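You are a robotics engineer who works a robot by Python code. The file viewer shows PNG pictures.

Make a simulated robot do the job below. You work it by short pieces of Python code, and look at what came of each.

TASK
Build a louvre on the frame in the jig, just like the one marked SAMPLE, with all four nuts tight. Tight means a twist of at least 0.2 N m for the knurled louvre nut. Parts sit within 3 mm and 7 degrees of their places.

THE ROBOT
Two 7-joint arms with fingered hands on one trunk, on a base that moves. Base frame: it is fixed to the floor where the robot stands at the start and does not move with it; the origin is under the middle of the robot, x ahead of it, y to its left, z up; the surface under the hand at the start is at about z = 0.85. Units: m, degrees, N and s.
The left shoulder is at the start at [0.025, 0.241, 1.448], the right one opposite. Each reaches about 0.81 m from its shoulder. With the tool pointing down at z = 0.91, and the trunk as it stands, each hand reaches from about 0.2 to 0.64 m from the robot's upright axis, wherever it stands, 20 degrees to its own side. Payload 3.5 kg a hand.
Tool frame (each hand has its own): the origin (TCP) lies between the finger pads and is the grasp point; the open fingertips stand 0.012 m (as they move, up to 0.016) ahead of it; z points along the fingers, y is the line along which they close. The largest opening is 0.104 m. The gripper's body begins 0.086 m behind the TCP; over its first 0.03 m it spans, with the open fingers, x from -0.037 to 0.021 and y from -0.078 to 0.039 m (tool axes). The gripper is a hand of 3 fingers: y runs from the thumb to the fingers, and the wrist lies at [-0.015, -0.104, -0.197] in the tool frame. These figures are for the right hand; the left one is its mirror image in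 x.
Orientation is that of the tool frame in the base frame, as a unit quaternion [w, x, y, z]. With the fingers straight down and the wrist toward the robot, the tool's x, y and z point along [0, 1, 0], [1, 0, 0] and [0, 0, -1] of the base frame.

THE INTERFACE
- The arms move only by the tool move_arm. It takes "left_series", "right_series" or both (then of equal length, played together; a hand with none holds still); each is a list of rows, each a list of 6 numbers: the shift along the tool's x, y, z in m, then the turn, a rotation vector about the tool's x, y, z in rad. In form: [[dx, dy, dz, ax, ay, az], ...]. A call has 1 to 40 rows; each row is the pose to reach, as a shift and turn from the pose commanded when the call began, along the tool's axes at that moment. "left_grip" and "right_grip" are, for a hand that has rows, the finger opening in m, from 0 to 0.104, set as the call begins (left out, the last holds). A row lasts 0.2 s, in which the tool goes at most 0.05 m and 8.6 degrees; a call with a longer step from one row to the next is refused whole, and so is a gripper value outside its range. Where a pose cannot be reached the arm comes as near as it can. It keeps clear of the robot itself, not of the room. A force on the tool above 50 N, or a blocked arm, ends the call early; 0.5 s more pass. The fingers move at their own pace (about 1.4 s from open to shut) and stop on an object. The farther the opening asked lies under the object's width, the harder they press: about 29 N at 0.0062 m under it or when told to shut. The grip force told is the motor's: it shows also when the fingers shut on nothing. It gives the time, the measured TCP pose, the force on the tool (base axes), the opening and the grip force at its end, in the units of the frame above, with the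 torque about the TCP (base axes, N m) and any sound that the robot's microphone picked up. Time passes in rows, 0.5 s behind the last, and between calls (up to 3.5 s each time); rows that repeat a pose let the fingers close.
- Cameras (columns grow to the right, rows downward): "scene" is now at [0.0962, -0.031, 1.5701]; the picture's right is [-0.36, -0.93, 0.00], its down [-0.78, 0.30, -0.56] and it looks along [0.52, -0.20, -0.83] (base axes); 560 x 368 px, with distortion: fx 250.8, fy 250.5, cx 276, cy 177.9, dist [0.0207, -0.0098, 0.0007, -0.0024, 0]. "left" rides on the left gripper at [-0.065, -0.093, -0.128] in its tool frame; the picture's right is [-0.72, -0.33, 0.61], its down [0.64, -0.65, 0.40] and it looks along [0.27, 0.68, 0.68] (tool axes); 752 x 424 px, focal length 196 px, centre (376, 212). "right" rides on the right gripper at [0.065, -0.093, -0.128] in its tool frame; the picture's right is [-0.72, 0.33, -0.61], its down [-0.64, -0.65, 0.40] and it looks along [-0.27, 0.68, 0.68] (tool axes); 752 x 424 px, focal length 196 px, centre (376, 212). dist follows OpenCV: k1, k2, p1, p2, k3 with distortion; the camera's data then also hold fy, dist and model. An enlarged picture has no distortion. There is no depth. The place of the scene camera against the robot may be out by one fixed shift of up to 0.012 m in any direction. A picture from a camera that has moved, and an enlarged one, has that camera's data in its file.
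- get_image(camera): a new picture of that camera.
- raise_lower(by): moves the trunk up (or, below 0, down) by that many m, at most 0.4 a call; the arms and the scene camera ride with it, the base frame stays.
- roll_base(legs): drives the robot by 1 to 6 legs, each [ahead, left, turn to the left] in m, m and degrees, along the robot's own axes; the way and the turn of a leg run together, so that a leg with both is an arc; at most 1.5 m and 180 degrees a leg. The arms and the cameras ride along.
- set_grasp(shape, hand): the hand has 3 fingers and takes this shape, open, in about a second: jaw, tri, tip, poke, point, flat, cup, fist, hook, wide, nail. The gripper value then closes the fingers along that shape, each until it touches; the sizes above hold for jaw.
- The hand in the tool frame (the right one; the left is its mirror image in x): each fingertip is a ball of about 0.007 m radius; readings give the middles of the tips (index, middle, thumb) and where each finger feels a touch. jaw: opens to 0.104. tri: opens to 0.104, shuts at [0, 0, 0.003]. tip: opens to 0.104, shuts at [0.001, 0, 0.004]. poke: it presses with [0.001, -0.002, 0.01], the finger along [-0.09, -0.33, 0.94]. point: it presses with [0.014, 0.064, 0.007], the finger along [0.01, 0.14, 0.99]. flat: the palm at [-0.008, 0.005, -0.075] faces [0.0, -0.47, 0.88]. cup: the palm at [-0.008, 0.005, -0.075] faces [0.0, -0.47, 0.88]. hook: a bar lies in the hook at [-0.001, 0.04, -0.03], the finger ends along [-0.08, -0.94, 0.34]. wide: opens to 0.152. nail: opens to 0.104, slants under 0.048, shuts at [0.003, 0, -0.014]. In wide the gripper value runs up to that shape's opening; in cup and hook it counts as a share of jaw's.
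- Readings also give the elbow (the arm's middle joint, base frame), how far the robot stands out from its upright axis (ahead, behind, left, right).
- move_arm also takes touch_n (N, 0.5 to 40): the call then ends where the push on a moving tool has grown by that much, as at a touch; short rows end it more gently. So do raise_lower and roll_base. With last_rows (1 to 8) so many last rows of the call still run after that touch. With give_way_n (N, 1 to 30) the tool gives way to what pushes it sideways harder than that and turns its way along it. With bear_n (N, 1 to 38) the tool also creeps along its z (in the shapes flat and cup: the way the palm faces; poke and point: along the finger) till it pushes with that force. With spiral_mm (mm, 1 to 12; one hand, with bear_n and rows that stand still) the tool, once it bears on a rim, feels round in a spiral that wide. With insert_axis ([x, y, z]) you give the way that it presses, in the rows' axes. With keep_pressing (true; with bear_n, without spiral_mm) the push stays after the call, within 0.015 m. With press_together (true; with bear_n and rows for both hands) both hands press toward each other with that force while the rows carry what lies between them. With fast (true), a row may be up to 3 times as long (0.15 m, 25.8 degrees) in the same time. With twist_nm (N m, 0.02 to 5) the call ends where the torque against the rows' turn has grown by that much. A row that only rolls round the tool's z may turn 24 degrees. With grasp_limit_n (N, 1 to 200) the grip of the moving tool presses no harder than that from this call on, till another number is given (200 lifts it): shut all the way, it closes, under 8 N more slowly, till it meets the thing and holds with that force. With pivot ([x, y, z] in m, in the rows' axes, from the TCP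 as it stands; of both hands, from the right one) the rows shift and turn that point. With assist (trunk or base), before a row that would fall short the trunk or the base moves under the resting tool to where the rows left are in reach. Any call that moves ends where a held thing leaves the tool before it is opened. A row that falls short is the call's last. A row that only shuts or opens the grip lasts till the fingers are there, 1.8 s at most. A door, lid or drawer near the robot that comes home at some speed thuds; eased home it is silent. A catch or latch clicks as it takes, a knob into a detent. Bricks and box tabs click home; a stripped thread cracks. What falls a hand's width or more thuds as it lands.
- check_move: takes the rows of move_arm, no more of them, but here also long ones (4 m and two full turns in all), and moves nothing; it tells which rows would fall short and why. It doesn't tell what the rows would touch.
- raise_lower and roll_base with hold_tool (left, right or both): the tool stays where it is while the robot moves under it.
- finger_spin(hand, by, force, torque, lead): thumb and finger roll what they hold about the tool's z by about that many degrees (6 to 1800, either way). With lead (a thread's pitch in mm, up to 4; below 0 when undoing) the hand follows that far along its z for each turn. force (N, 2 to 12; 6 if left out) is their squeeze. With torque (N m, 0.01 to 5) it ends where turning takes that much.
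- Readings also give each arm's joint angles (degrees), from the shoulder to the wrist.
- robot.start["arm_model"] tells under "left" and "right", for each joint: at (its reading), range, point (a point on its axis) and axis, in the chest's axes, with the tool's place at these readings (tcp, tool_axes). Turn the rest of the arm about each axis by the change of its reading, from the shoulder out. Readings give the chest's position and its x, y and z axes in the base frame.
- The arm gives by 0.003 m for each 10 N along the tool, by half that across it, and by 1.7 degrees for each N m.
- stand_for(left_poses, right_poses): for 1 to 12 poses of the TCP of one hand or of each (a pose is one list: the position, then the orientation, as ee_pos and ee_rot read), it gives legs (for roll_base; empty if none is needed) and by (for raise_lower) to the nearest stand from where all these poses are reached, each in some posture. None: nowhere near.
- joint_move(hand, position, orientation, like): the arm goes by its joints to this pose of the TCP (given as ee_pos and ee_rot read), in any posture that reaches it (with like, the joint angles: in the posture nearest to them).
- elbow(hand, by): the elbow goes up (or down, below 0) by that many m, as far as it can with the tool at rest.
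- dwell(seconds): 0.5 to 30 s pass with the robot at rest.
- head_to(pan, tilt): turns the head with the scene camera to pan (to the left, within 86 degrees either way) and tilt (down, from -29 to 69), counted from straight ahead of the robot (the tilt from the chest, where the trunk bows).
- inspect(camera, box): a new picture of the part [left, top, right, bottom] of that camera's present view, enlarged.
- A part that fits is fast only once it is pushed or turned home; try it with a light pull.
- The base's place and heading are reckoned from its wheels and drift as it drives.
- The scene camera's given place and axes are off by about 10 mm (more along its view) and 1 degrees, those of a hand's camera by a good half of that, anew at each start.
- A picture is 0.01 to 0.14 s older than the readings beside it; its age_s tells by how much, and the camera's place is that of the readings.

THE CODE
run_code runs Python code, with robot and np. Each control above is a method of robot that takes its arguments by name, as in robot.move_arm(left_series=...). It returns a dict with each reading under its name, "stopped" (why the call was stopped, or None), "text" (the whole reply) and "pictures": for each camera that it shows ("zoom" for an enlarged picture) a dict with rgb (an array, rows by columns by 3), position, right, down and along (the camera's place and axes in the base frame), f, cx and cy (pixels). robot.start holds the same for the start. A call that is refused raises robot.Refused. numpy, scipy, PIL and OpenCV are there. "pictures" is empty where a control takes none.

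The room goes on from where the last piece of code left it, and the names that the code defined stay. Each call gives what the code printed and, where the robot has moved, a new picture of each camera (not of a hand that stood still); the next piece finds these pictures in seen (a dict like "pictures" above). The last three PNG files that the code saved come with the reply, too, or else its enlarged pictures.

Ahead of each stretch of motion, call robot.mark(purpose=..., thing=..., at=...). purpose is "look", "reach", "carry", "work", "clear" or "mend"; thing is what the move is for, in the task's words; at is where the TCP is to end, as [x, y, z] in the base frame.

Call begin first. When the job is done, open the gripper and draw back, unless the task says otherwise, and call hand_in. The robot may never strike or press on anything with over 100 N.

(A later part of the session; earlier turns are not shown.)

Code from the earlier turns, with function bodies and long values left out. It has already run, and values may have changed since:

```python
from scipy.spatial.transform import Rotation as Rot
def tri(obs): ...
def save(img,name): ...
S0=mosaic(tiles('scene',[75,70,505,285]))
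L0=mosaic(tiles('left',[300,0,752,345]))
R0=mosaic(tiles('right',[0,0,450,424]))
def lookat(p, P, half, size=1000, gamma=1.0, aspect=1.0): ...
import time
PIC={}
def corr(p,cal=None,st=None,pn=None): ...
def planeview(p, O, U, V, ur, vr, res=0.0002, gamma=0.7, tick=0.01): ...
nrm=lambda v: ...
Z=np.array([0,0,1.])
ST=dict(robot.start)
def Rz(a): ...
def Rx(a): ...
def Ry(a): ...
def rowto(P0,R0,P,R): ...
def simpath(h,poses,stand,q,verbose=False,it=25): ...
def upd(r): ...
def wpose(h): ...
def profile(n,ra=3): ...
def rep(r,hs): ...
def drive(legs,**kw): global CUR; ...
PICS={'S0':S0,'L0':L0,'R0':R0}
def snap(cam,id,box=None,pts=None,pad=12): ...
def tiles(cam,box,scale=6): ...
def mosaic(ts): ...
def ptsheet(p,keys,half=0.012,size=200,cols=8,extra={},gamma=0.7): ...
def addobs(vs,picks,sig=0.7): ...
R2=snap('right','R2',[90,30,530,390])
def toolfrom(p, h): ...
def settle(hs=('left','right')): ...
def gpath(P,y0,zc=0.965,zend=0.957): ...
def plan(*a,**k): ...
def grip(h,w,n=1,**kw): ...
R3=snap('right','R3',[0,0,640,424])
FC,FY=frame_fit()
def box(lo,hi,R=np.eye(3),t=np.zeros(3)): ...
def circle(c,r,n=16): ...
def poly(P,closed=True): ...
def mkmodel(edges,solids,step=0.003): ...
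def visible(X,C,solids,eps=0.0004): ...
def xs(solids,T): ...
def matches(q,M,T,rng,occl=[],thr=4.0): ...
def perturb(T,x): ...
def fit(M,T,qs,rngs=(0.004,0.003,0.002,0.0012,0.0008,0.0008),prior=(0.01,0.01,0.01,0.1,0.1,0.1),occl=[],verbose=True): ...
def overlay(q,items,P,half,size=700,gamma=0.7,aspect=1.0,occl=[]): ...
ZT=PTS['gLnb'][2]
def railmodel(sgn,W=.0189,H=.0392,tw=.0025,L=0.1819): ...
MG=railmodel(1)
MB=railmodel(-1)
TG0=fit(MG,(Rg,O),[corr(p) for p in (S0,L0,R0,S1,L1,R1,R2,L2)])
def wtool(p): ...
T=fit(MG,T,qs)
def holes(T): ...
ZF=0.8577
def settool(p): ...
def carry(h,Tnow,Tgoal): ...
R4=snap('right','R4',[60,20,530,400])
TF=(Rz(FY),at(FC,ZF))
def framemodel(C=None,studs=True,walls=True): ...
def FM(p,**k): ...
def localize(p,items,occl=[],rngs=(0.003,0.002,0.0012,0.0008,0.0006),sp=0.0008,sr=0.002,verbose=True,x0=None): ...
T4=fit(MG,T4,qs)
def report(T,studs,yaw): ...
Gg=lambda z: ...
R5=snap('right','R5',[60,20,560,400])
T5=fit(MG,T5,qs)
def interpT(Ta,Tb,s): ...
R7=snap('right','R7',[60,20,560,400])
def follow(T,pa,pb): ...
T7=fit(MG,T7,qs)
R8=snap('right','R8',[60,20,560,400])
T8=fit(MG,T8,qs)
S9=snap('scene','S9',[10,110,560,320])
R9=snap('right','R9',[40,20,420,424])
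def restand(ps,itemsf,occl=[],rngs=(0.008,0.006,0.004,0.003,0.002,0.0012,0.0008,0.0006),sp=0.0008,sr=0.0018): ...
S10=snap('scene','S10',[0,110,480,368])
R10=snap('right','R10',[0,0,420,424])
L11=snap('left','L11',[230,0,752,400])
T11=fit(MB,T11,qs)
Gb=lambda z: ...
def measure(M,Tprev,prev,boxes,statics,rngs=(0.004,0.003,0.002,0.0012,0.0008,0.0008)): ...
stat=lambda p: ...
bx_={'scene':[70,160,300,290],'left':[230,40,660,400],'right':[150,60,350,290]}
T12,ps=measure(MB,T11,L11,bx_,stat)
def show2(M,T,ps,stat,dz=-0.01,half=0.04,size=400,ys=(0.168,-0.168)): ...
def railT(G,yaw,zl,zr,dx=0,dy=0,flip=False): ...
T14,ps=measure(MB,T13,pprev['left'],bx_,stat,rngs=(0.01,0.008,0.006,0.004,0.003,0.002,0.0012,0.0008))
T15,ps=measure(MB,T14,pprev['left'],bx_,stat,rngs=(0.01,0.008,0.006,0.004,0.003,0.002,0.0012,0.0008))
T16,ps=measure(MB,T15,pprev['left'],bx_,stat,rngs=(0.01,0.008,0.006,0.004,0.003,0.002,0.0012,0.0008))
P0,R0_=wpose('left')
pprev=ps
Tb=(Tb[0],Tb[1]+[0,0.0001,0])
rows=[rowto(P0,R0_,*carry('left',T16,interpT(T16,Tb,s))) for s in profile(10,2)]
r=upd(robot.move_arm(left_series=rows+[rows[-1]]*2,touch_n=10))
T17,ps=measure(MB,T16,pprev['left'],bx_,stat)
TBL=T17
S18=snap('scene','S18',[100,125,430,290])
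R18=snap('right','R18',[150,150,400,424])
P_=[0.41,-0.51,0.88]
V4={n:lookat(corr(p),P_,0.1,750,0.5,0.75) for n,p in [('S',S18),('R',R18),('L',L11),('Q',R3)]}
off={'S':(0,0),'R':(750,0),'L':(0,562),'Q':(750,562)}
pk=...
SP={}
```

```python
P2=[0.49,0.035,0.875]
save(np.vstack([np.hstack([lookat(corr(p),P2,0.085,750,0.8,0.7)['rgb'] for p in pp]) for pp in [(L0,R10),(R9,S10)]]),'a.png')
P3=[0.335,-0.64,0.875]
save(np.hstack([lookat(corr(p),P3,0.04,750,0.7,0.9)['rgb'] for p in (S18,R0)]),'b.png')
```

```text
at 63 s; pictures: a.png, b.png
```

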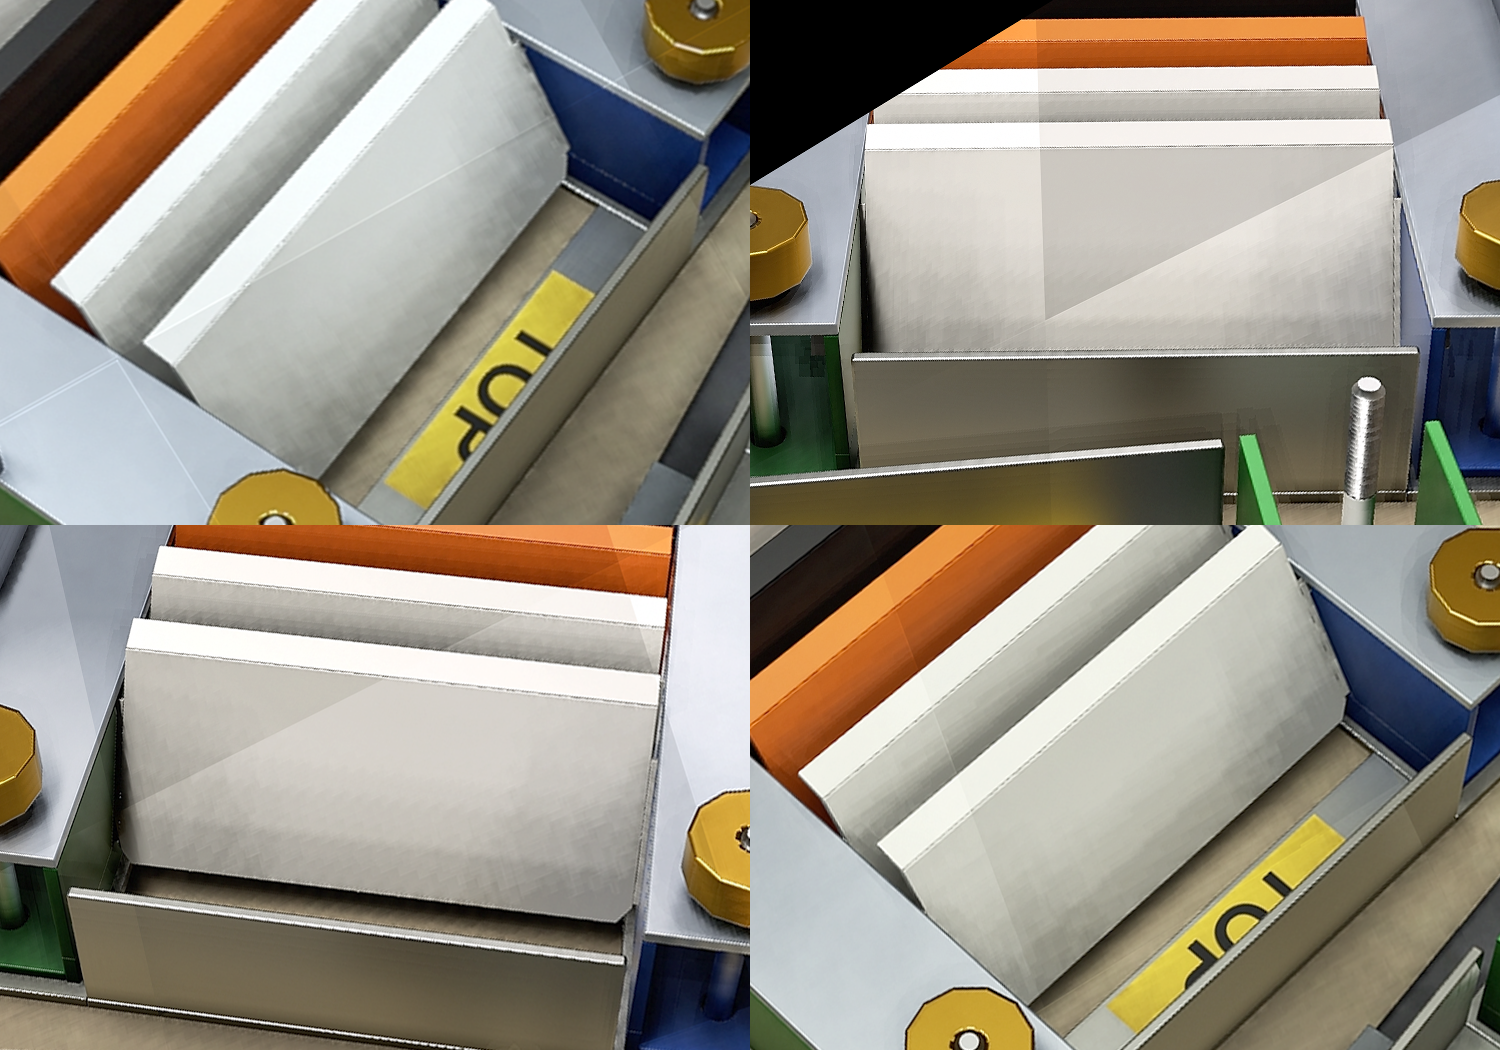

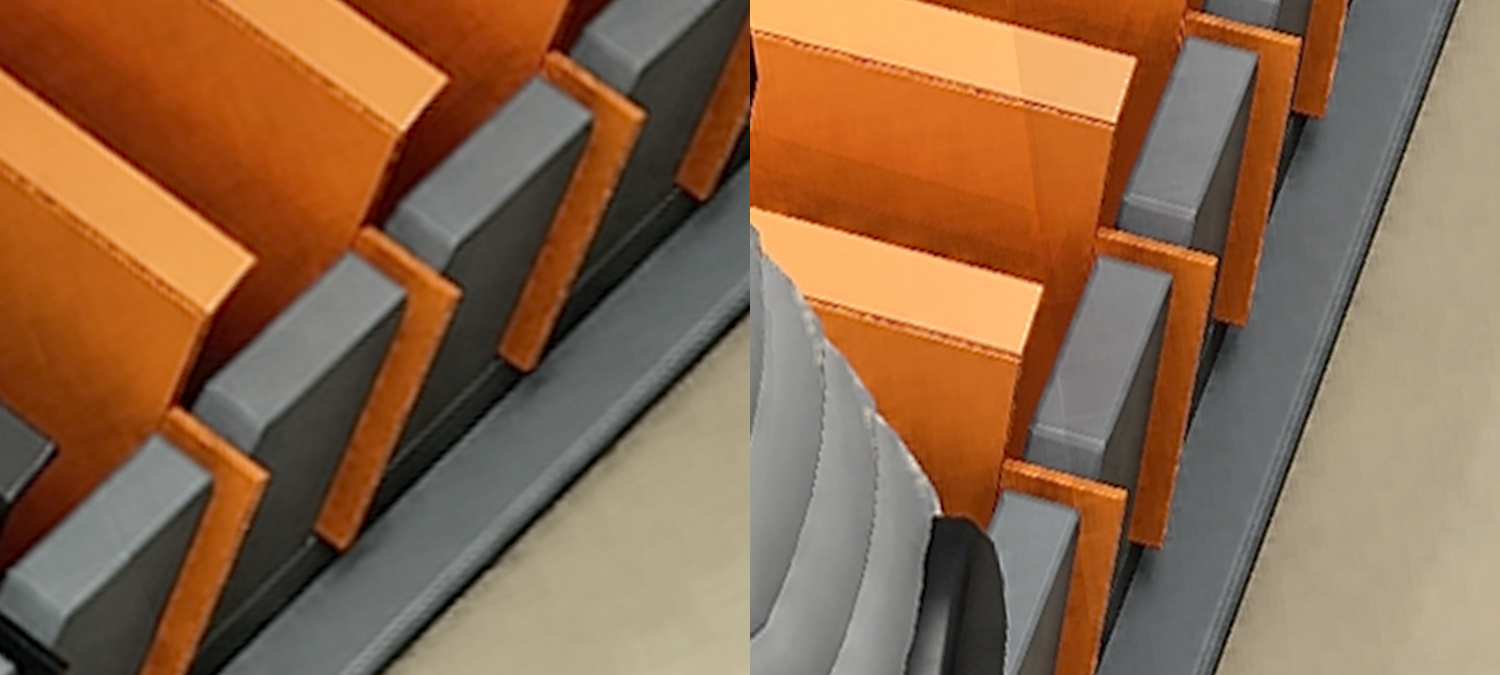

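```python
xr=nrm(SP['bendF']-SP['bendN']); xr[2]=0; xr=nrm(xr); RY=np.degrees(np.arctan2(xr[1],xr[0])); print(RY)
Ob=(SP['bendF']+SP['bendN'])/2
def slatR(yaw,tilt): return Rz(yaw)@Rx(tilt)   # columns: length, upper-face normal, up along the slat
Rs_=slatR(RY,31.5)
print([(k,((X-Ob)@Rs_*1000).round(1)) for k,X in SP.items()])
ims=[planeview(corr(p),Ob,Rs_[:,0],Rs_[:,2],(-0.08,0.08),(-0.06,0.012),0.0002,gamma=0.45,tick=0.005) for p in (S18,S0,L11,R0)]
Ob2=Ob+Rz(RY)@[0,-0.12,0]
ims+=[planeview(corr(p),Ob2,Rs_[:,0],Rs_[:,2],(-0.08,0.08),(-0.06,0.012),0.0002,gamma=0.7,tick=0.005) for p in (S18,R0)]
save(np.vstack([np.hstack(ims[i:i+2]) for i in (0,2,4)]),'a.png')
save(np.hstack([planeview(corr(p),Ob2-0.059*Rs_[:,0],-Rs_[:,1],Rs_[:,2],(-0.01,0.015),(-0.018,0.01),0.00005,tick=0.002) for p in (S18,S9,R0)]),'b.png')
```

```text
-3.64341767182243
[('lipF', array([58.7, -5.1,  4.9])), ('bendF', array([59. ,  0.1,  0.1])), ('bendN', array([-59. ,  -0.1,  -0.1])), ('lipN', array([-59.4,  -5.1,   4.9])), ('tabFt', array([ 71.4,   1.3, -12.9])), ('tabNt', array([-72.1,  -0.2, -13.9])), ('botF', array([ 55.8,   0.2, -50. ])), ('rackFL', array([ 68.4,  29.8, -29.2])), ('rackFLi', array([ 61.6,  29.3, -30.3]))]
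at 63 s; pictures: a.png, b.png
```

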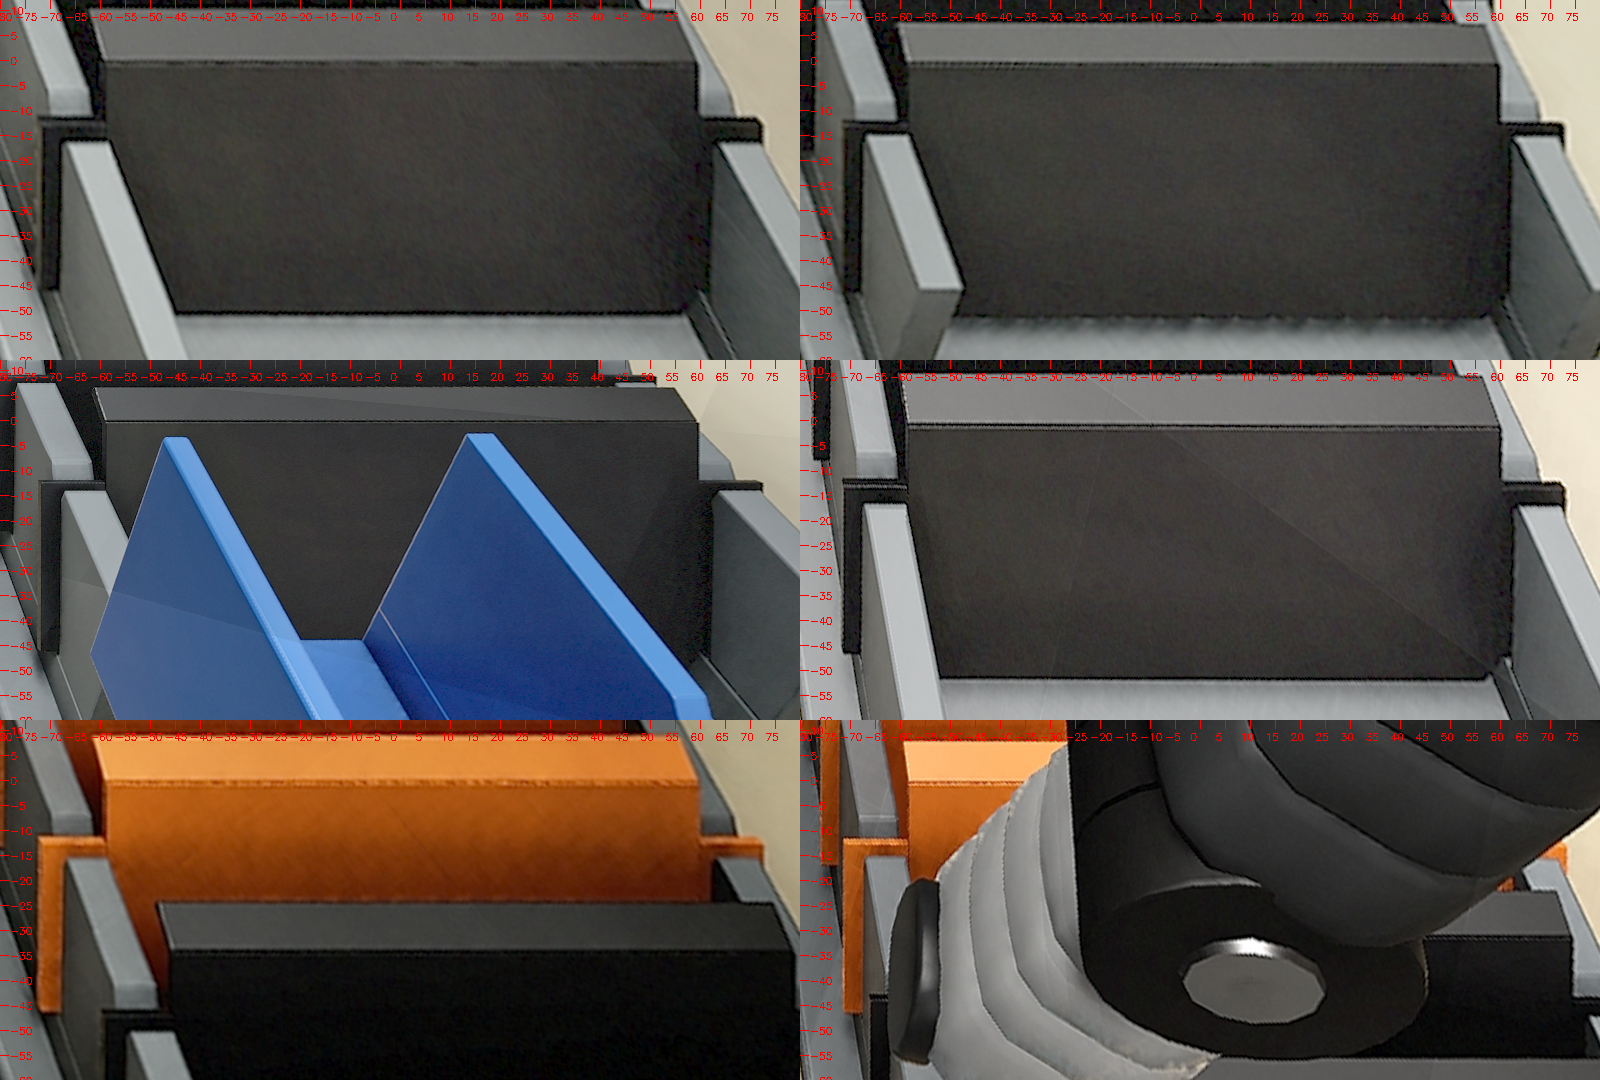

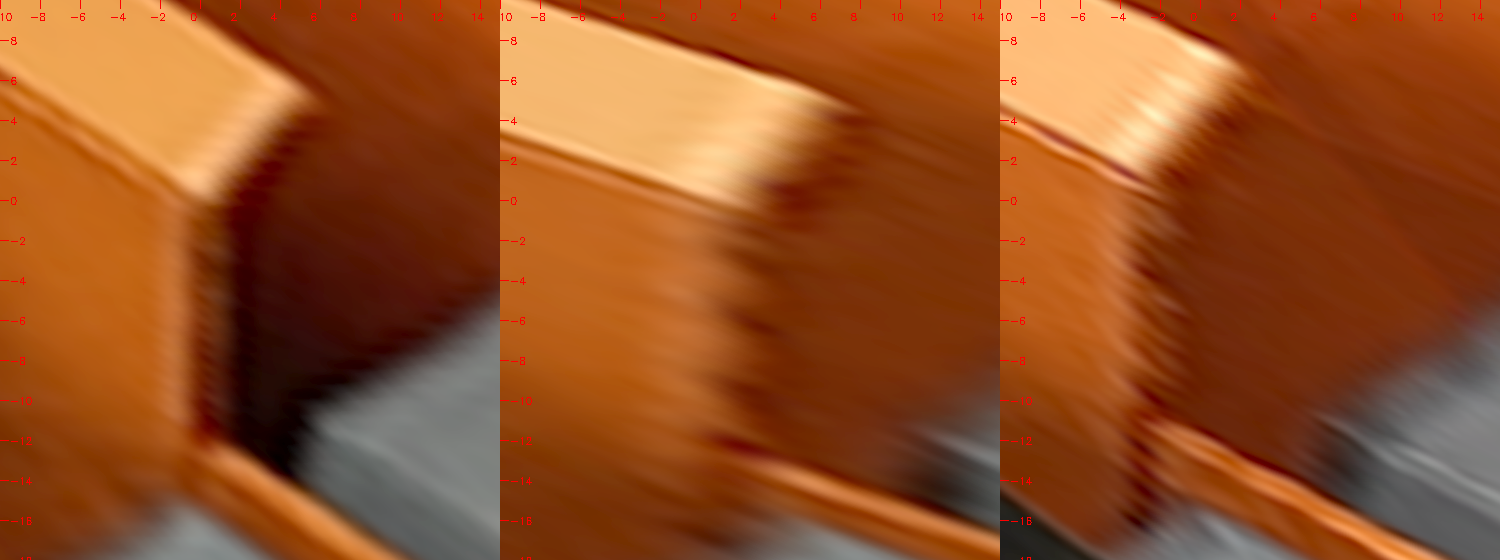

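```python
def sharp_rail(p,M,T):
    return fit(M,T,[corr(p)],rngs=(0.002,0.0012,0.0008),verbose=False)
Tl=sharp_rail(L17 if 'L17' in globals() else PICS['L17'],MB,TBL)
a=planeview(corr(PICS['L17']),Tl[1]+Tl[0]@[0.0164,0,0],-Tl[0][:,1],Tl[0][:,2],(0.015,0.125),(0.003,0.045),0.00007,gamma=0.5,tick=0.005)
Tr=sharp_rail(R2,MG,TG0)
b=planeview(corr(R2),Tr[1]+Tr[0]@[0.0164,0,0],Tr[0][:,1],Tr[0][:,2],(0.015,0.125),(0.003,0.045),0.00007,gamma=0.5,tick=0.005)
save(np.vstack([a,b]),'a.png')
```

```text
at 63 s; pictures: a.png
```

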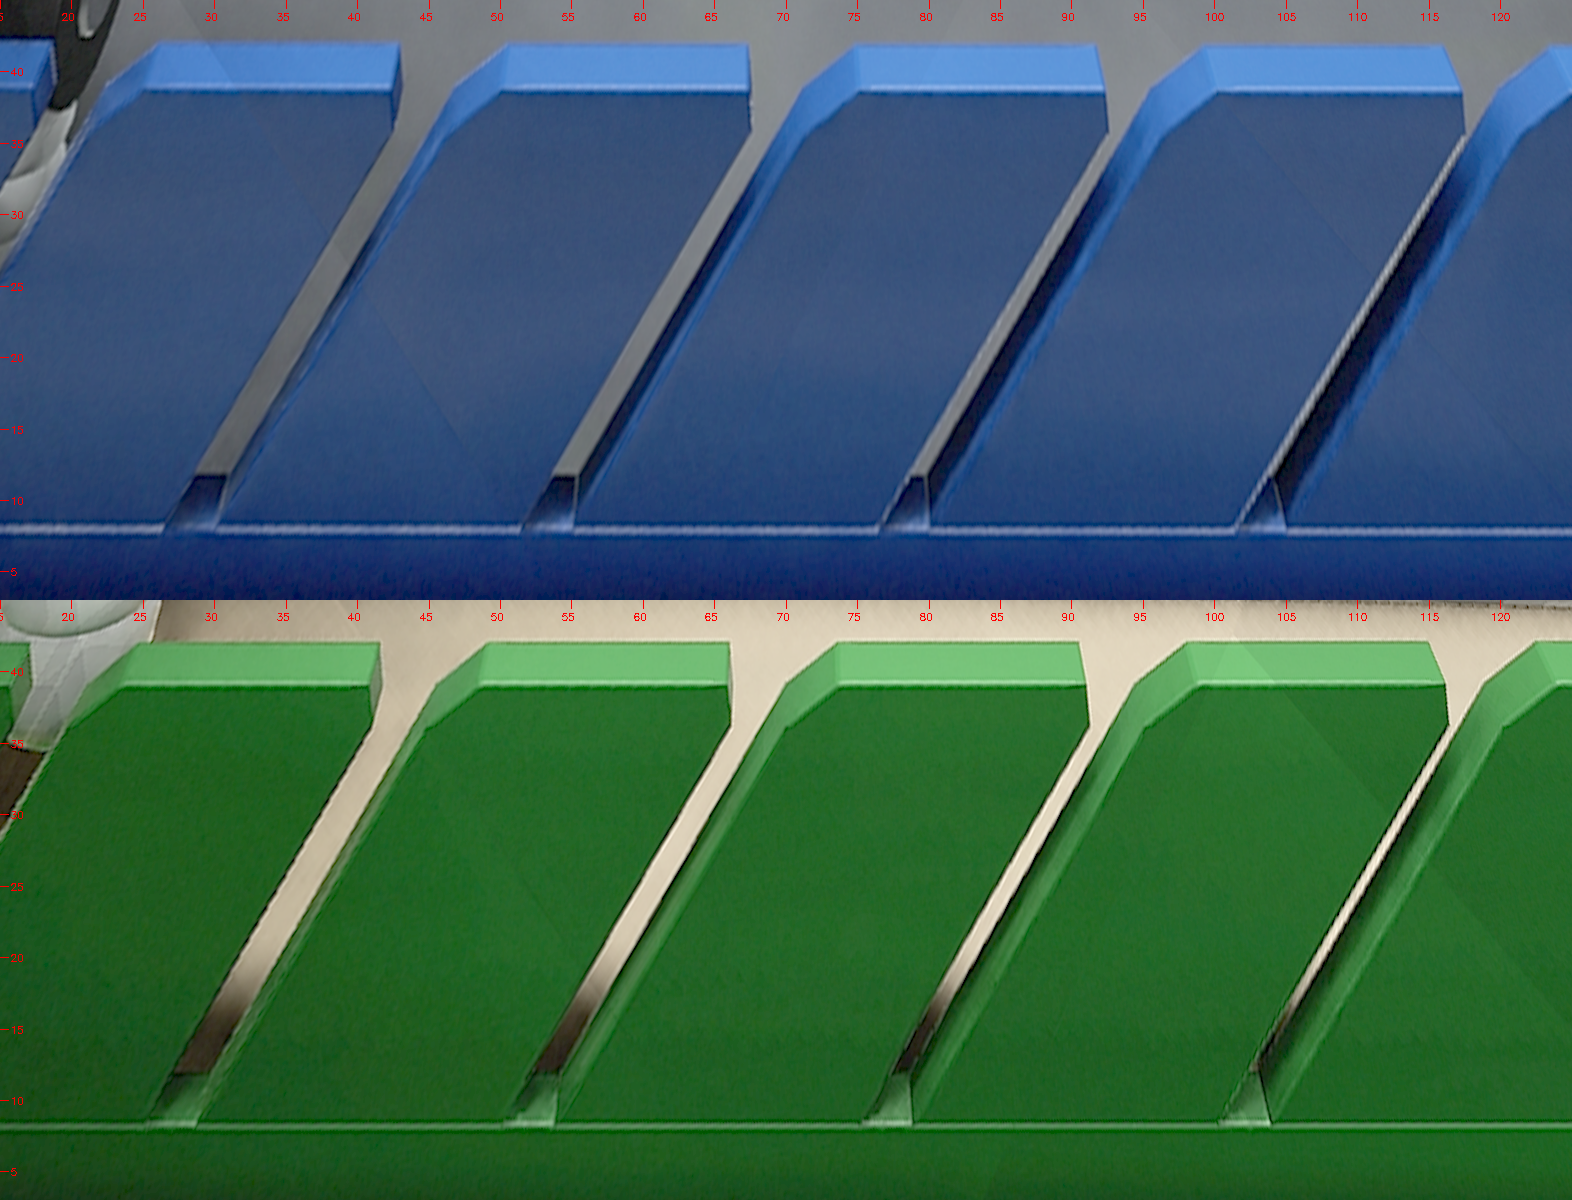

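```python
R18b=snap('right','R18b',[130,0,330,200]); PIC['R18b']=PIC['R17'].copy()
Pt,Rt=wtool(PICS['L17'])
a=planeview(corr(R18b),Pt,Rt[:,1],-Rt[:,2],(-0.09,0.07),(-0.02,0.14),0.0002,gamma=0.5)
Pr,Rr=wtool(PICS['R17'])
S18b=snap('scene','S18b',[230,60,350,160]); PIC['S18b']=PIC['S17'].copy()
b=planeview(corr(S18b),Pr,Rr[:,1],-Rr[:,2],(-0.09,0.07),(-0.02,0.14),0.0002,gamma=0.5)
print(ST['right_fingertips'], Rr.T@nrm(corr(S18b)['position']-Pr), Rt.T@nrm(corr(R18b)['position']-Pt))
save(np.hstack([a,b]),'a.png')
```

```text
[[0.0059, 0.0426, 0.0038], [-0.0109, 0.042, 0.004], [0.0001, -0.0435, 0.0026]] [ 0.6508 -0.2167 -0.7277] [-0.6512  0.0012 -0.7589]
at 63 s; pictures: a.png
```

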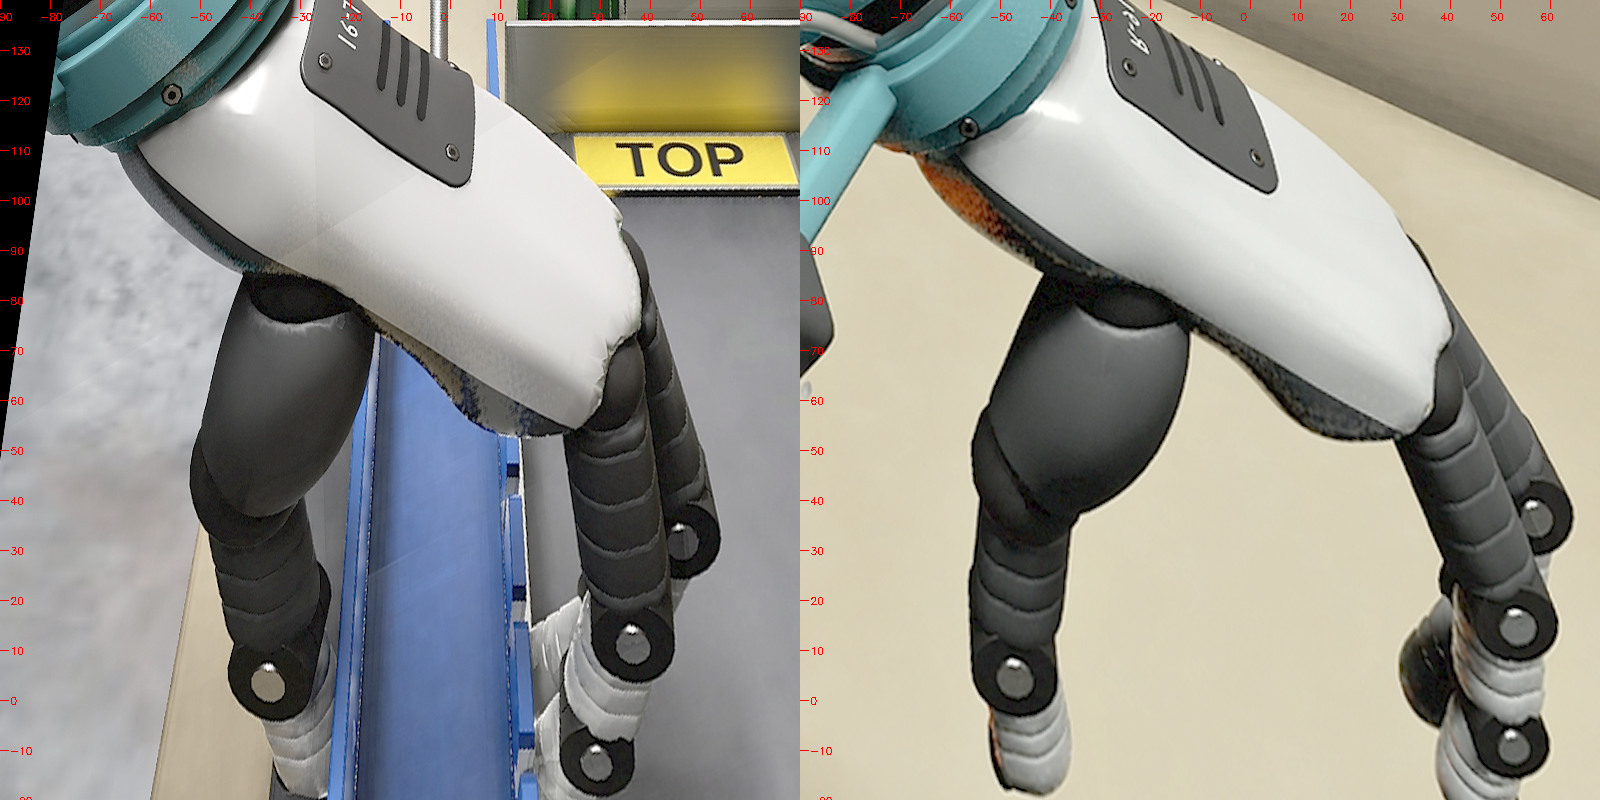

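```python
TH=0.0015
def slat_edges(step=0.003):
    a,b=0.0592,0.0722; st,sb,s0=-0.0130,-0.0463,-0.0507; ln,ls=-0.0052,0.0050; e=[]
    for n in (0,-TH):
        for g in (-1,1):
            P=[(g*a,n,0),(g*a,n,st),(g*b,n,st),(g*b,n,sb),(g*a,n,sb),(g*0.0555,n,s0)]
            e+=[(p,q,0.0012) for p,q in poly(P,False)]
        e.append(((-0.0555,n,s0),(0.0555,n,s0),step))
    e+=[((-a,0,0),(a,0,0),step),((-a,ln,ls),(a,ln,ls),step),((-a,ln-0.00106,ls-0.00106),(a,ln-0.00106,ls-0.00106),step)]
    for g in (-1,1): e+=[((g*a,0,0),(g*a,ln,ls),0.0012)]
    so=[box([-a,-TH,s0],[a,0,0]),box([-b,-TH,sb],[b,0,st]),box([-a,-TH,0],[a,0,0.0072],Rx(45))]
    return e,so
MS=mkmodel(*slat_edges())
def xedges(e,T): return [(T[0]@np.array(x[0])+T[1],T[0]@np.array(x[1])+T[1])+tuple(x[2:]) for x in e]
# rack frame: origin at the bend's middle of slat 0, y toward +y, z up
TR=(Rz(RY),Ob.copy()); RT=31.5
def rackslat(i,TR_=None):
    R,t=TR_ or TR; return R@Rx(RT),t+R@[0,-0.030*i,0]
def rackmodel(present,combs=True):
    e=[];so=[]
    for i in present:
        T=(Rx(RT),np.array([0,-0.03*i,0])); ee,ss=slat_edges(0.005); e+=xedges(ee,T); so+=xs(ss,T)
    zt=-0.0107
    for g in (-1,1):
        x0,x1=sorted([g*0.0618,g*0.0682]); so.append(box([x0,-0.358,-0.055],[x1,0.040,zt-0.0005]))
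        if combs:
            for i in range(13):
                y1=0.0403 if i==0 else 0.0008-0.03*(i-1); y0=0.0088-0.03*i
                e+=[((x,y0+0.001,zt),(x,y1-0.001,zt),0.003) for x in (x0,x1)]+[((x0,y0,zt),(x1,y0,zt),0.0015)]
    return mkmodel(e,so)
RACK=list(range(12)); MR=rackmodel(RACK)
qs=[corr(p) for p in (S18,R18,L11,R3,S9,S10,R0,S0)]
TR=fit(rackmodel(RACK,False),TR,qs,rngs=(0.002,0.0012,0.0008,0.0006)); print(TR[1],Rot.from_matrix(TR[0]).as_euler('xyz',degrees=True))
save(np.vstack([overlay(corr(S18),[(MR,TR)],TR[1]+[-0.01,-0.16,-0.02],0.19,1500,aspect=0.62),overlay(corr(R18),[(MR,TR)],TR[1]+[0,-0.02,-0.02],0.11,1500,aspect=0.5,gamma=0.5)]),'a.png')
```

```text
fit n [2310, 776, 536, 269, 2219, 2164, 2062, 2186] inl 0.63 d [ 0.33 -0.07  0.16] [-0.06 -0.02  0.05] sd [0.01 0.01 0.01] [0.   0.01 0.  ]
[ 0.406  -0.5016  0.9027] [-0.0626 -0.0259 -3.5932]
at 63 s; pictures: a.png
```

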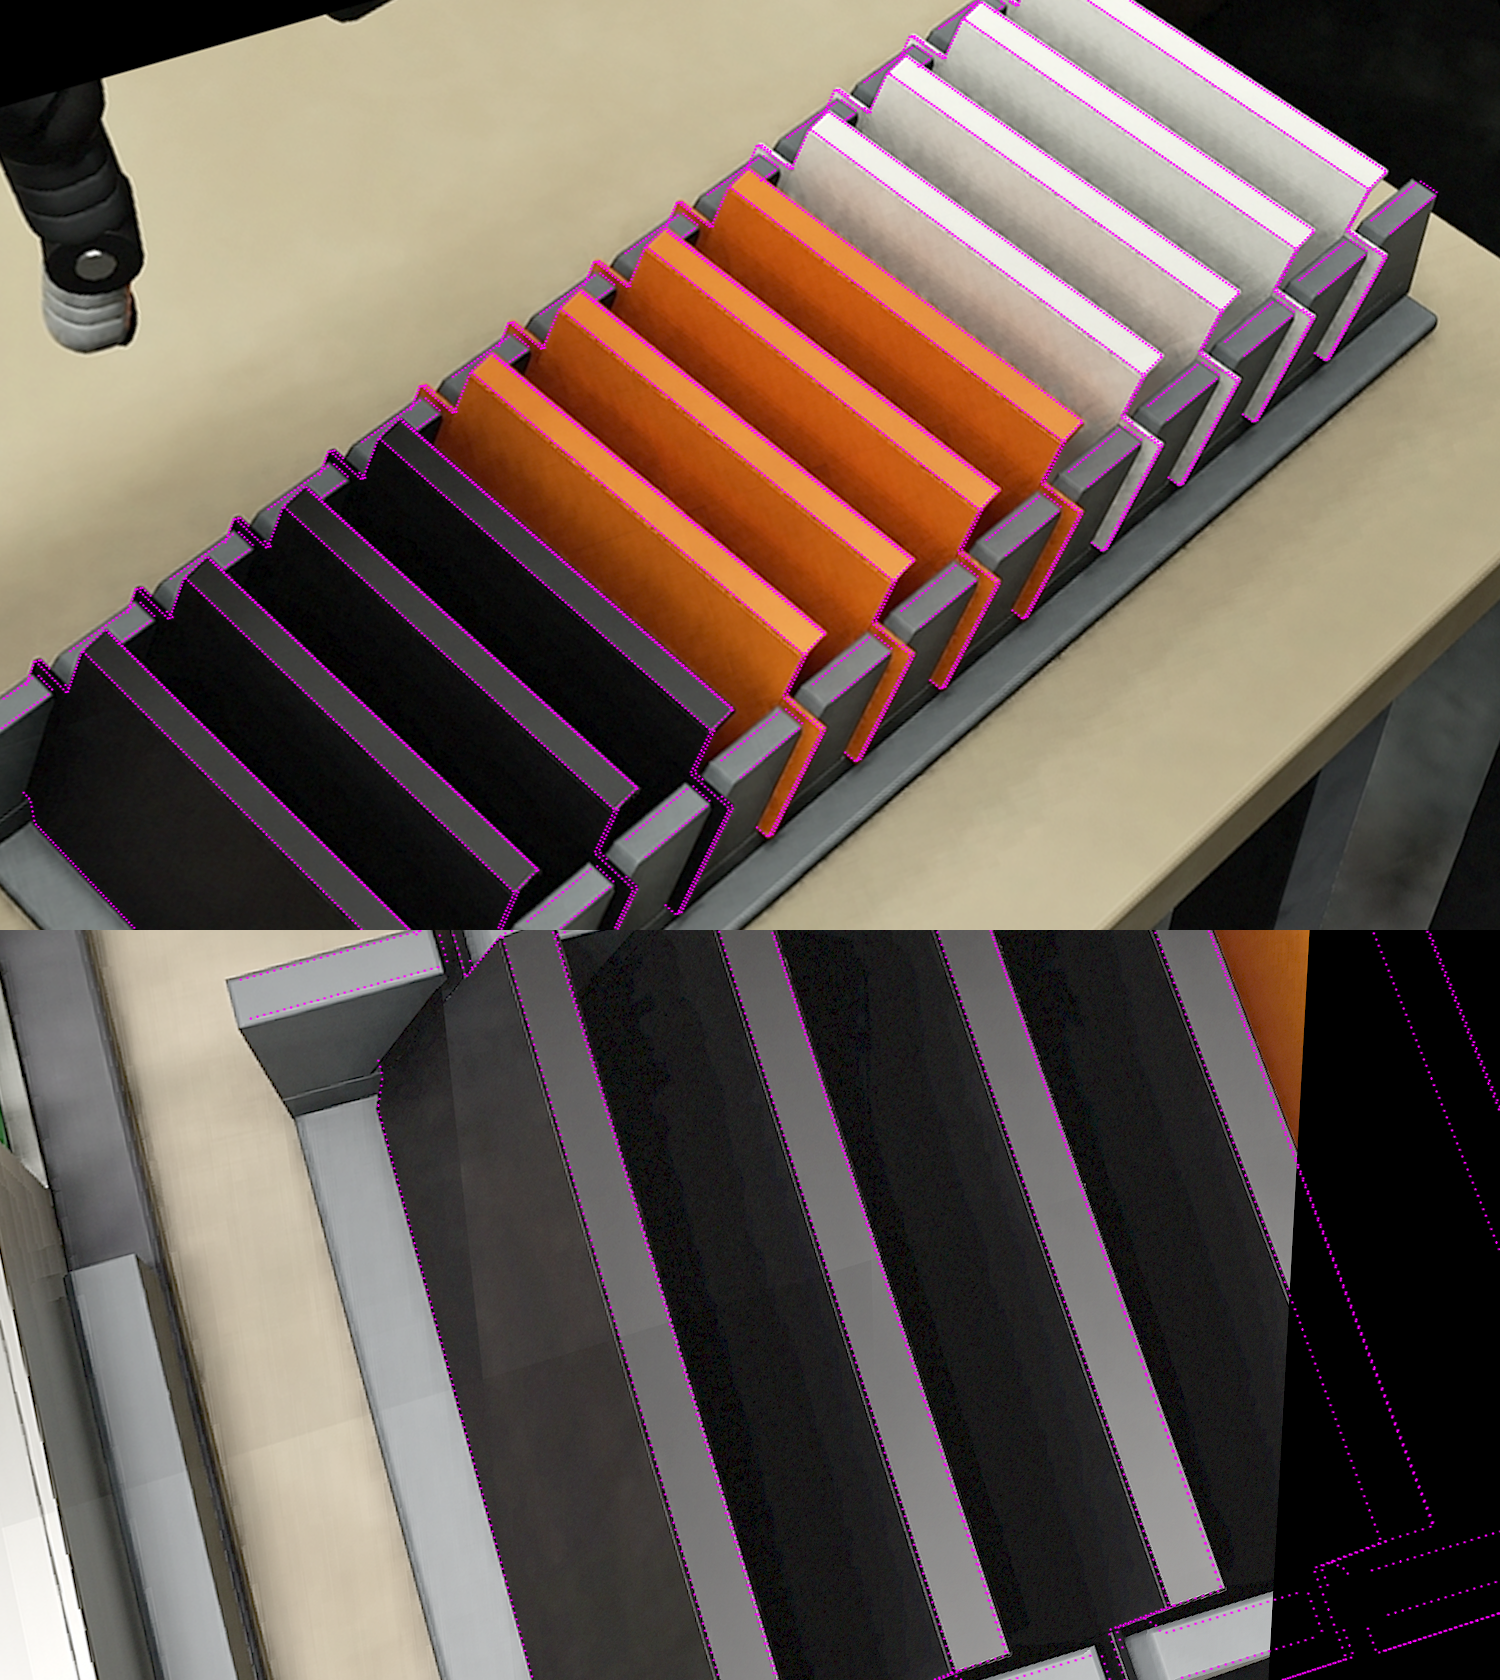

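```python
for p,T_ in [(R3,T),(R4,T4),(R5,T5),(R7,T7),(R8,T8),(L11,T11),(PICS['L12'],T12),(PICS['L14'],T14),(PICS['L15'],T15),(PICS['L16'],T16),(PICS['L17'],T17)]:
    Pt,Rt=wtool(p); tp=np.array(p['tips']); c=(tp[:2].mean(0)+tp[2])/2; cw=Rt@c+Pt
    print(p['id'],'grip centre in rail',(T_[0].T@(cw-T_[1])*1000).round(2))
def slot(k,h=0.0,tilt=30.0):
    # slat pose (origin: bend on the upper face) in slot k, h above its seat
    R=TF[0]@Rx(tilt); base=TF[1]+TF[0]@[0,0.148-0.025*k,0.0088]
    return R,base+R@[0,TH/2,0.0463+h]
TILT=4.0
def graspT(T,n=-0.00075,s=-0.0045,x=0.001,tilt=TILT):
    R,t=T; return t+R@[x,n,s],R@Rx(-tilt)@np.diag([1,-1,-1.])
def up(T,h): return T[0],T[1]+T[0][:,2]*h
for stand in [(0.06,-0.25,5,1.34),(0.07,-0.25,0,1.34),(0.08,-0.22,0,1.34),(0.06,-0.26,8,1.30)]:
    print(stand); simpath('right',[graspT(up(rackslat(11),0.05)),graspT(rackslat(11)),graspT(rackslat(0)),graspT(slot(11,0.05)),graspT(slot(0,0.05)),graspT(slot(0))],stand,[20,40,-30,90,0,-70,120],True)
```

```text
R3 grip centre in rail [ 0.33  1.27 21.09]
R4 grip centre in rail [ 0.6   0.92 21.86]
R5 grip centre in rail [ 0.39  0.43 21.38]
R7 grip centre in rail [ 0.31  0.53 21.47]
R8 grip centre in rail [ 0.65  0.48 21.33]
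L11 grip centre in rail [-0.08  1.78 22.22]
L12 grip centre in rail [-0.07  2.42 22.4 ]
L14 grip centre in rail [-0.19  2.27 22.42]
L15 grip centre in rail [-0.22  2.84 22.34]
L16 grip centre in rail [-0.24  2.56 22.21]
L17 grip centre in rail [-0.4   1.38 22.15]
(0.06, -0.25, 5, 1.34)
[ 0.385 -0.855  0.941] [-30.  74.  14.  79.  69. -70.  87.] err 0.0000 mg 36 j1 elbow [ 0.01 -0.53 -0.08] wrist [ 0.25 -0.63 -0.18]
[ 0.386 -0.829  0.899] [-21.  73.  -1.  80.  66. -65.  92.] err 0.0000 mg 45 j1 elbow [ 0.01 -0.53 -0.1 ] wrist [ 0.25 -0.6  -0.22]
[ 0.407 -0.5    0.898] [ 12.  48. -38. 115.  39. -99. 141.] err 0.0000 mg 16 j6 elbow [ 0.09 -0.45 -0.21] wrist [ 0.3  -0.28 -0.22]
[ 0.413 -0.408  0.946] [  33.   39.  -57.  118.   45. -110.  159.] err 0.0000 mg 5 j6 elbow [ 0.17 -0.41 -0.2 ] wrist [ 0.32 -0.18 -0.17]
[ 0.43  -0.134  0.946] [  47.  -11.  -68.   71.   37. -110.  166.] err 0.0000 mg 5 j6 elbow [ 0.24 -0.16 -0.19] wrist [ 0.36  0.09 -0.17]
[ 0.431 -0.109  0.903] [  46.  -17.  -69.   55.   33. -100.  163.] err 0.0000 mg 6 j2 elbow [ 0.23 -0.13 -0.19] wrist [ 0.36  0.12 -0.21]
(0.07, -0.25, 0, 1.34)
[ 0.385 -0.855  0.941] [ -4.  77. -14.  78.  71. -69.  88.] err 0.0000 mg 46 j6 elbow [ 0.04 -0.53 -0.07] wrist [ 0.29 -0.6  -0.18]
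[ 0.386 -0.829  0.899] [ -1.  72. -20.  78.  65. -67.  92.] err 0.0000 mg 48 j6 elbow [ 0.05 -0.52 -0.1 ] wrist [ 0.3  -0.58 -0.22]
[ 0.407 -0.5    0.898] [  19.   45.  -45.  113.   38. -100.  140.] err 0.0000 mg 15 j6 elbow [ 0.11 -0.44 -0.21] wrist [ 0.32 -0.25 -0.22]
[ 0.413 -0.408  0.946] [  38.   35.  -62.  115.   46. -110.  158.] err 0.0000 mg 5 j6 elbow [ 0.19 -0.39 -0.2 ] wrist [ 0.32 -0.15 -0.17]
[ 0.43  -0.134  0.946] [  48.  -15.  -72.   67.   39. -107.  166.] err 0.0000 mg 6 j7 elbow [ 0.24 -0.14 -0.18] wrist [ 0.34  0.12 -0.17]
[ 0.431 -0.109  0.903] [ 47. -22. -74.  51.  36. -97. 162.] err 0.0000 mg 1 j2 elbow [ 0.22 -0.1  -0.18] wrist [ 0.34  0.15 -0.21]
(0.08, -0.22, 0, 1.34)
[ 0.385 -0.855  0.941] [ -3.  77. -14.  71.  73. -68.  81.] err 0.0000 mg 47 j6 elbow [ 0.04 -0.53 -0.07] wrist [ 0.28 -0.63 -0.18]
[ 0.386 -0.829  0.899] [ -1.  72. -19.  72.  68. -65.  85.] err 0.0000 mg 50 j6 elbow [ 0.05 -0.53 -0.1 ] wrist [ 0.29 -0.61 -0.22]
[ 0.407 -0.5    0.898] [ 15.  50. -41. 115.  40. -97. 138.] err 0.0000 mg 18 j6 elbow [ 0.09 -0.46 -0.2 ] wrist [ 0.31 -0.28 -0.22]
[ 0.413 -0.408  0.946] [  34.   41.  -59.  119.   46. -109.  156.] err 0.0000 mg 6 j6 elbow [ 0.17 -0.42 -0.19] wrist [ 0.31 -0.18 -0.17]
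[ 0.43  -0.134  0.946] [  45.   -9.  -71.   78.   38. -111.  167.] err 0.0000 mg 4 j6 elbow [ 0.24 -0.17 -0.2 ] wrist [ 0.33  0.09 -0.17]
[ 0.431 -0.109  0.903] [  42.  -15.  -71.   64.   32. -103.  163.] err 0.0000 mg 8 j2 elbow [ 0.22 -0.14 -0.2 ] wrist [ 0.33  0.12 -0.21]
(0.06, -0.26, 8, 1.3)
[ 0.385 -0.855  0.941] [-35.  61.  38.  88.  57. -88.  83.] err 0.0000 mg 27 j6 elbow [-0.03 -0.51 -0.12] wrist [ 0.22 -0.63 -0.14]
[ 0.386 -0.829  0.899] [-32.  59.  29.  89.  55. -83.  88.] err 0.0000 mg 32 j6 elbow [-0.03 -0.51 -0.13] wrist [ 0.22 -0.6  -0.18]
[ 0.407 -0.5    0.898] [  11.   51.  -33.  123.   43. -105.  146.] err 0.0000 mg 10 j6 elbow [ 0.08 -0.47 -0.19] wrist [ 0.29 -0.28 -0.18]
[ 0.413 -0.408  0.946] [  40.   44.  -60.  124.   55. -112.  168.] err 0.0000 mg 3 j6 elbow [ 0.18 -0.43 -0.17] wrist [ 0.31 -0.19 -0.13]
[ 0.43  -0.134  0.946] [  51.   -8.  -67.   76.   43. -114.  172.] err 0.0006 mg 0 j7 elbow [ 0.26 -0.17 -0.18] wrist [ 0.37  0.08 -0.13]
[ 0.431 -0.109  0.903] [  48.  -14.  -67.   63.   37. -107.  167.] err 0.0000 mg 5 j7 elbow [ 0.24 -0.14 -0.18] wrist [ 0.37  0.11 -0.17]
at 63 s; pictures: none, as the robot has not moved
```

```python
def slatposes(): return [graspT(up(rackslat(11),0.05)),graspT(rackslat(11)),graspT(up(rackslat(5),0.05)),graspT(up(rackslat(0),0.05)),graspT(slot(11,0.045)),graspT(slot(5,0.045)),graspT(slot(0,0.045)),graspT(slot(0))]
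def tochest(P,R,stand):
    bx,by,hd,zs=stand; pit=np.interp(zs,[1.29,1.338,1.448,1.6],[3.8,2.65,0.76,0]); fx=np.interp(zs,[1.29,1.338,1.448,1.6],[0.025,0.018,0.005,0])
    Rc=Rz(hd)@Ry(pit); c=np.array([bx,by,zs])+Rz(hd)@[fx,0,0]
    return Rc.T@(np.array(P)-c),Rc.T@R
t0=time.time(); res=[]; ps_=slatposes()
for h,bys,hds,qq in [('right',[-0.15,-0.22,-0.3],[-10,5,20,35],[20,40,-30,90,0,-70,120]),('left',[-0.55,-0.62,-0.7,-0.78],[-30,-15,0,15],[40,10,-50,80,50,-80,-40])]:
  for bx in [0.02,0.07,0.11]:
    for by in bys:
      for hd in hds:
        for zs in [1.3,1.38,1.46]:
            if bx>0.3005+0.0648*by-0.16: continue
            w,e,o=simpath(h,ps_,(bx,by,hd,zs),qq,it=22); res.append((round(w if e<0.001 else -e*1000,1),h,bx,by,hd,zs))
print(time.time()-t0)
for h in ('right','left'): print(*sorted([r for r in res if r[1]==h],reverse=True)[:8],sep='\n')
```

```text
23.53240180015564
(np.float64(14.5), 'right', 0.02, -0.22, 20, 1.46)
(np.float64(10.7), 'right', 0.07, -0.22, 20, 1.46)
(np.float64(10.5), 'right', 0.02, -0.22, 35, 1.46)
(np.float64(10.2), 'right', 0.07, -0.22, 35, 1.46)
(np.float64(10.1), 'right', 0.11, -0.22, 35, 1.46)
(np.float64(10.0), 'right', 0.02, -0.3, 35, 1.46)
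(np.float64(9.3), 'right', 0.11, -0.22, 20, 1.46)
(np.float64(9.2), 'right', 0.07, -0.3, 35, 1.46)
(np.float64(21.7), 'left', 0.07, -0.78, 0, 1.3)
(np.float64(21.2), 'left', 0.02, -0.7, -15, 1.3)
(np.float64(20.4), 'left', 0.07, -0.7, -15, 1.38)
(np.float64(19.2), 'left', 0.02, -0.7, -15, 1.38)
(np.float64(14.7), 'left', 0.07, -0.7, -15, 1.46)
(np.float64(14.6), 'left', 0.07, -0.62, -30, 1.38)
(np.float64(11.4), 'left', 0.02, -0.62, -30, 1.38)
(np.float64(11.4), 'left', 0.02, -0.62, -30, 1.3)
at 63 s; pictures: none, as the robot has not moved
```

```python
LEAN=0.0
def graspT(T,n=-0.00075,s=-0.008,x=0.001,tilt=None,lean=None):
    # s: depth of the fingertips' middles under the bend
    tilt=TILT if tilt is None else tilt; lean=LEAN if lean is None else lean
    R,t=T; Rt=R@Ry(-lean)@Rx(-tilt)@np.diag([1,-1,-1.])
    return t+R@[x,n,s]-Rt@[0,0,0.0035],Rt
for LEAN in [10,20]:
    res=[]; ps_=slatposes(); print('lean',LEAN,ps_[0][1][:,2])
    for bx in [0.0,0.04,0.08]:
        for by in [-0.15,-0.22,-0.3]:
            for hd in [-3,10,22]:
                for zs in [1.3,1.36,1.42]:
                    w,e,o=simpath('right',ps_,(bx,by,hd,zs),[20,40,-30,90,0,-70,120],it=22); res.append((float(round(w if e<0.001 else -e*1000,1)),bx,by,hd,zs))
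    print(*sorted(res,reverse=True)[:6],sep='\n')
LEAN=0; simpath('right',slatposes(),(0.03,-0.22,18,1.45),[20,40,-30,90,0,-70,120],True); print()
simpath('left',slatposes(),(0.04,-0.72,-10,1.34),[40,10,-50,80,50,-80,-40],True)
```

```text
lean 10 [ 0.2017  0.4411 -0.8745]
(10.4, 0.08, -0.15, -3, 1.42)
(9.5, 0.04, -0.15, 10, 1.42)
(8.6, 0.08, -0.15, 22, 1.42)
(8.4, 0.08, -0.22, 22, 1.42)
(8.3, 0.04, -0.22, 22, 1.42)
(8.1, 0.0, -0.22, 22, 1.42)
lean 20 [ 0.3678  0.4072 -0.836 ]
(13.7, 0.04, -0.15, 22, 1.42)
(12.2, 0.08, -0.15, 22, 1.42)
(12.2, 0.04, -0.15, 10, 1.42)
(10.4, 0.08, -0.15, 10, 1.42)
(10.1, 0.0, -0.15, 22, 1.42)
(9.3, 0.0, -0.15, 10, 1.42)
[ 0.385 -0.855  0.942] [-22.  70. -12.  46.  90. -47.  70.] err 0.0000 mg 44 j1 elbow [ 0.   -0.52 -0.11] wrist [ 0.13 -0.71 -0.28]
[ 0.386 -0.829  0.899] [-13.  63. -18.  43.  83. -45.  72.] err 0.0000 mg 41 j4 elbow [ 0.01 -0.51 -0.15] wrist [ 0.14 -0.68 -0.33]
[ 0.396 -0.675  0.941] [-28.  80. -23.  92.  63. -45. 128.] err 0.0000 mg 38 j1 elbow [ 0.02 -0.54 -0.07] wrist [ 0.19 -0.54 -0.28]
[ 0.405 -0.526  0.941] [-10.  61. -25. 106.  43. -74. 142.] err 0.0000 mg 30 j7 elbow [ 0.02 -0.5  -0.16] wrist [ 0.25 -0.4  -0.28]
[ 0.413 -0.406  0.942] [  4.  42. -34. 106.  30. -93. 148.] err 0.0000 mg 22 j6 elbow [ 0.06 -0.43 -0.23] wrist [ 0.29 -0.28 -0.28]
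[ 0.422 -0.256  0.942] [  18.   18.  -42.   92.   19. -103.  151.] err 0.0000 mg 12 j6 elbow [ 0.13 -0.32 -0.27] wrist [ 0.35 -0.14 -0.28]
[ 0.43  -0.131  0.942] [ 29.  -2. -45.  67.  13. -99. 153.] err 0.0000 mg 16 j6 elbow [ 0.18 -0.21 -0.25] wrist [ 0.4  -0.03 -0.28]
[ 0.431 -0.109  0.903] [ 33.  -9. -46.  49.  12. -88. 153.] err 0.0000 mg 14 j2 elbow [ 0.2  -0.17 -0.24] wrist [ 0.4  -0.01 -0.32]

[ 0.385 -0.855  0.942] [ 60.  -3. -82.  76.  57. -81.  -7.] err 0.0000 mg 20 j2 elbow [ 0.28  0.2  -0.15] wrist [ 0.37 -0.07 -0.16]
[ 0.386 -0.829  0.899] [ 57.   1. -87.  76.  56. -75.  -8.] err 0.0000 mg 24 j2 elbow [ 0.28  0.22 -0.16] wrist [ 0.37 -0.04 -0.2 ]
[ 0.396 -0.675  0.941] [ 61.  31. -86. 108.  61. -77.  -7.] err 0.0000 mg 36 j4 elbow [ 0.26  0.37 -0.13] wrist [ 0.35  0.11 -0.16]
[ 0.405 -0.526  0.941] [ 59.  58. -85. 118.  67. -68. -23.] err 0.0000 mg 26 j4 elbow [ 0.18  0.48 -0.09] wrist [ 0.33  0.26 -0.16]
[ 0.413 -0.406  0.942] [ 56.  77. -84. 113.  78. -59. -47.] err 0.0000 mg 31 j4 elbow [ 0.1   0.53 -0.05] wrist [ 0.32  0.38 -0.16]
[ 0.422 -0.256  0.942] [ 53.  87. -83.  95.  98. -56. -82.] err 0.0000 mg 49 j4 elbow [ 0.06  0.54 -0.02] wrist [ 0.3   0.53 -0.16]
[ 0.43  -0.131  0.942] [  51.   84.  -82.   65.  113.  -62. -112.] err 0.0000 mg 51 j5 elbow [ 0.07  0.54 -0.03] wrist [ 0.29  0.66 -0.16]
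[ 0.431 -0.109  0.903] [  46.   77.  -81.   50.  118.  -62. -122.] err 0.0000 mg 46 j5 elbow [ 0.09  0.53 -0.06] wrist [ 0.29  0.68 -0.2 ]
at 63 s; pictures: none, as the robot has not moved
```

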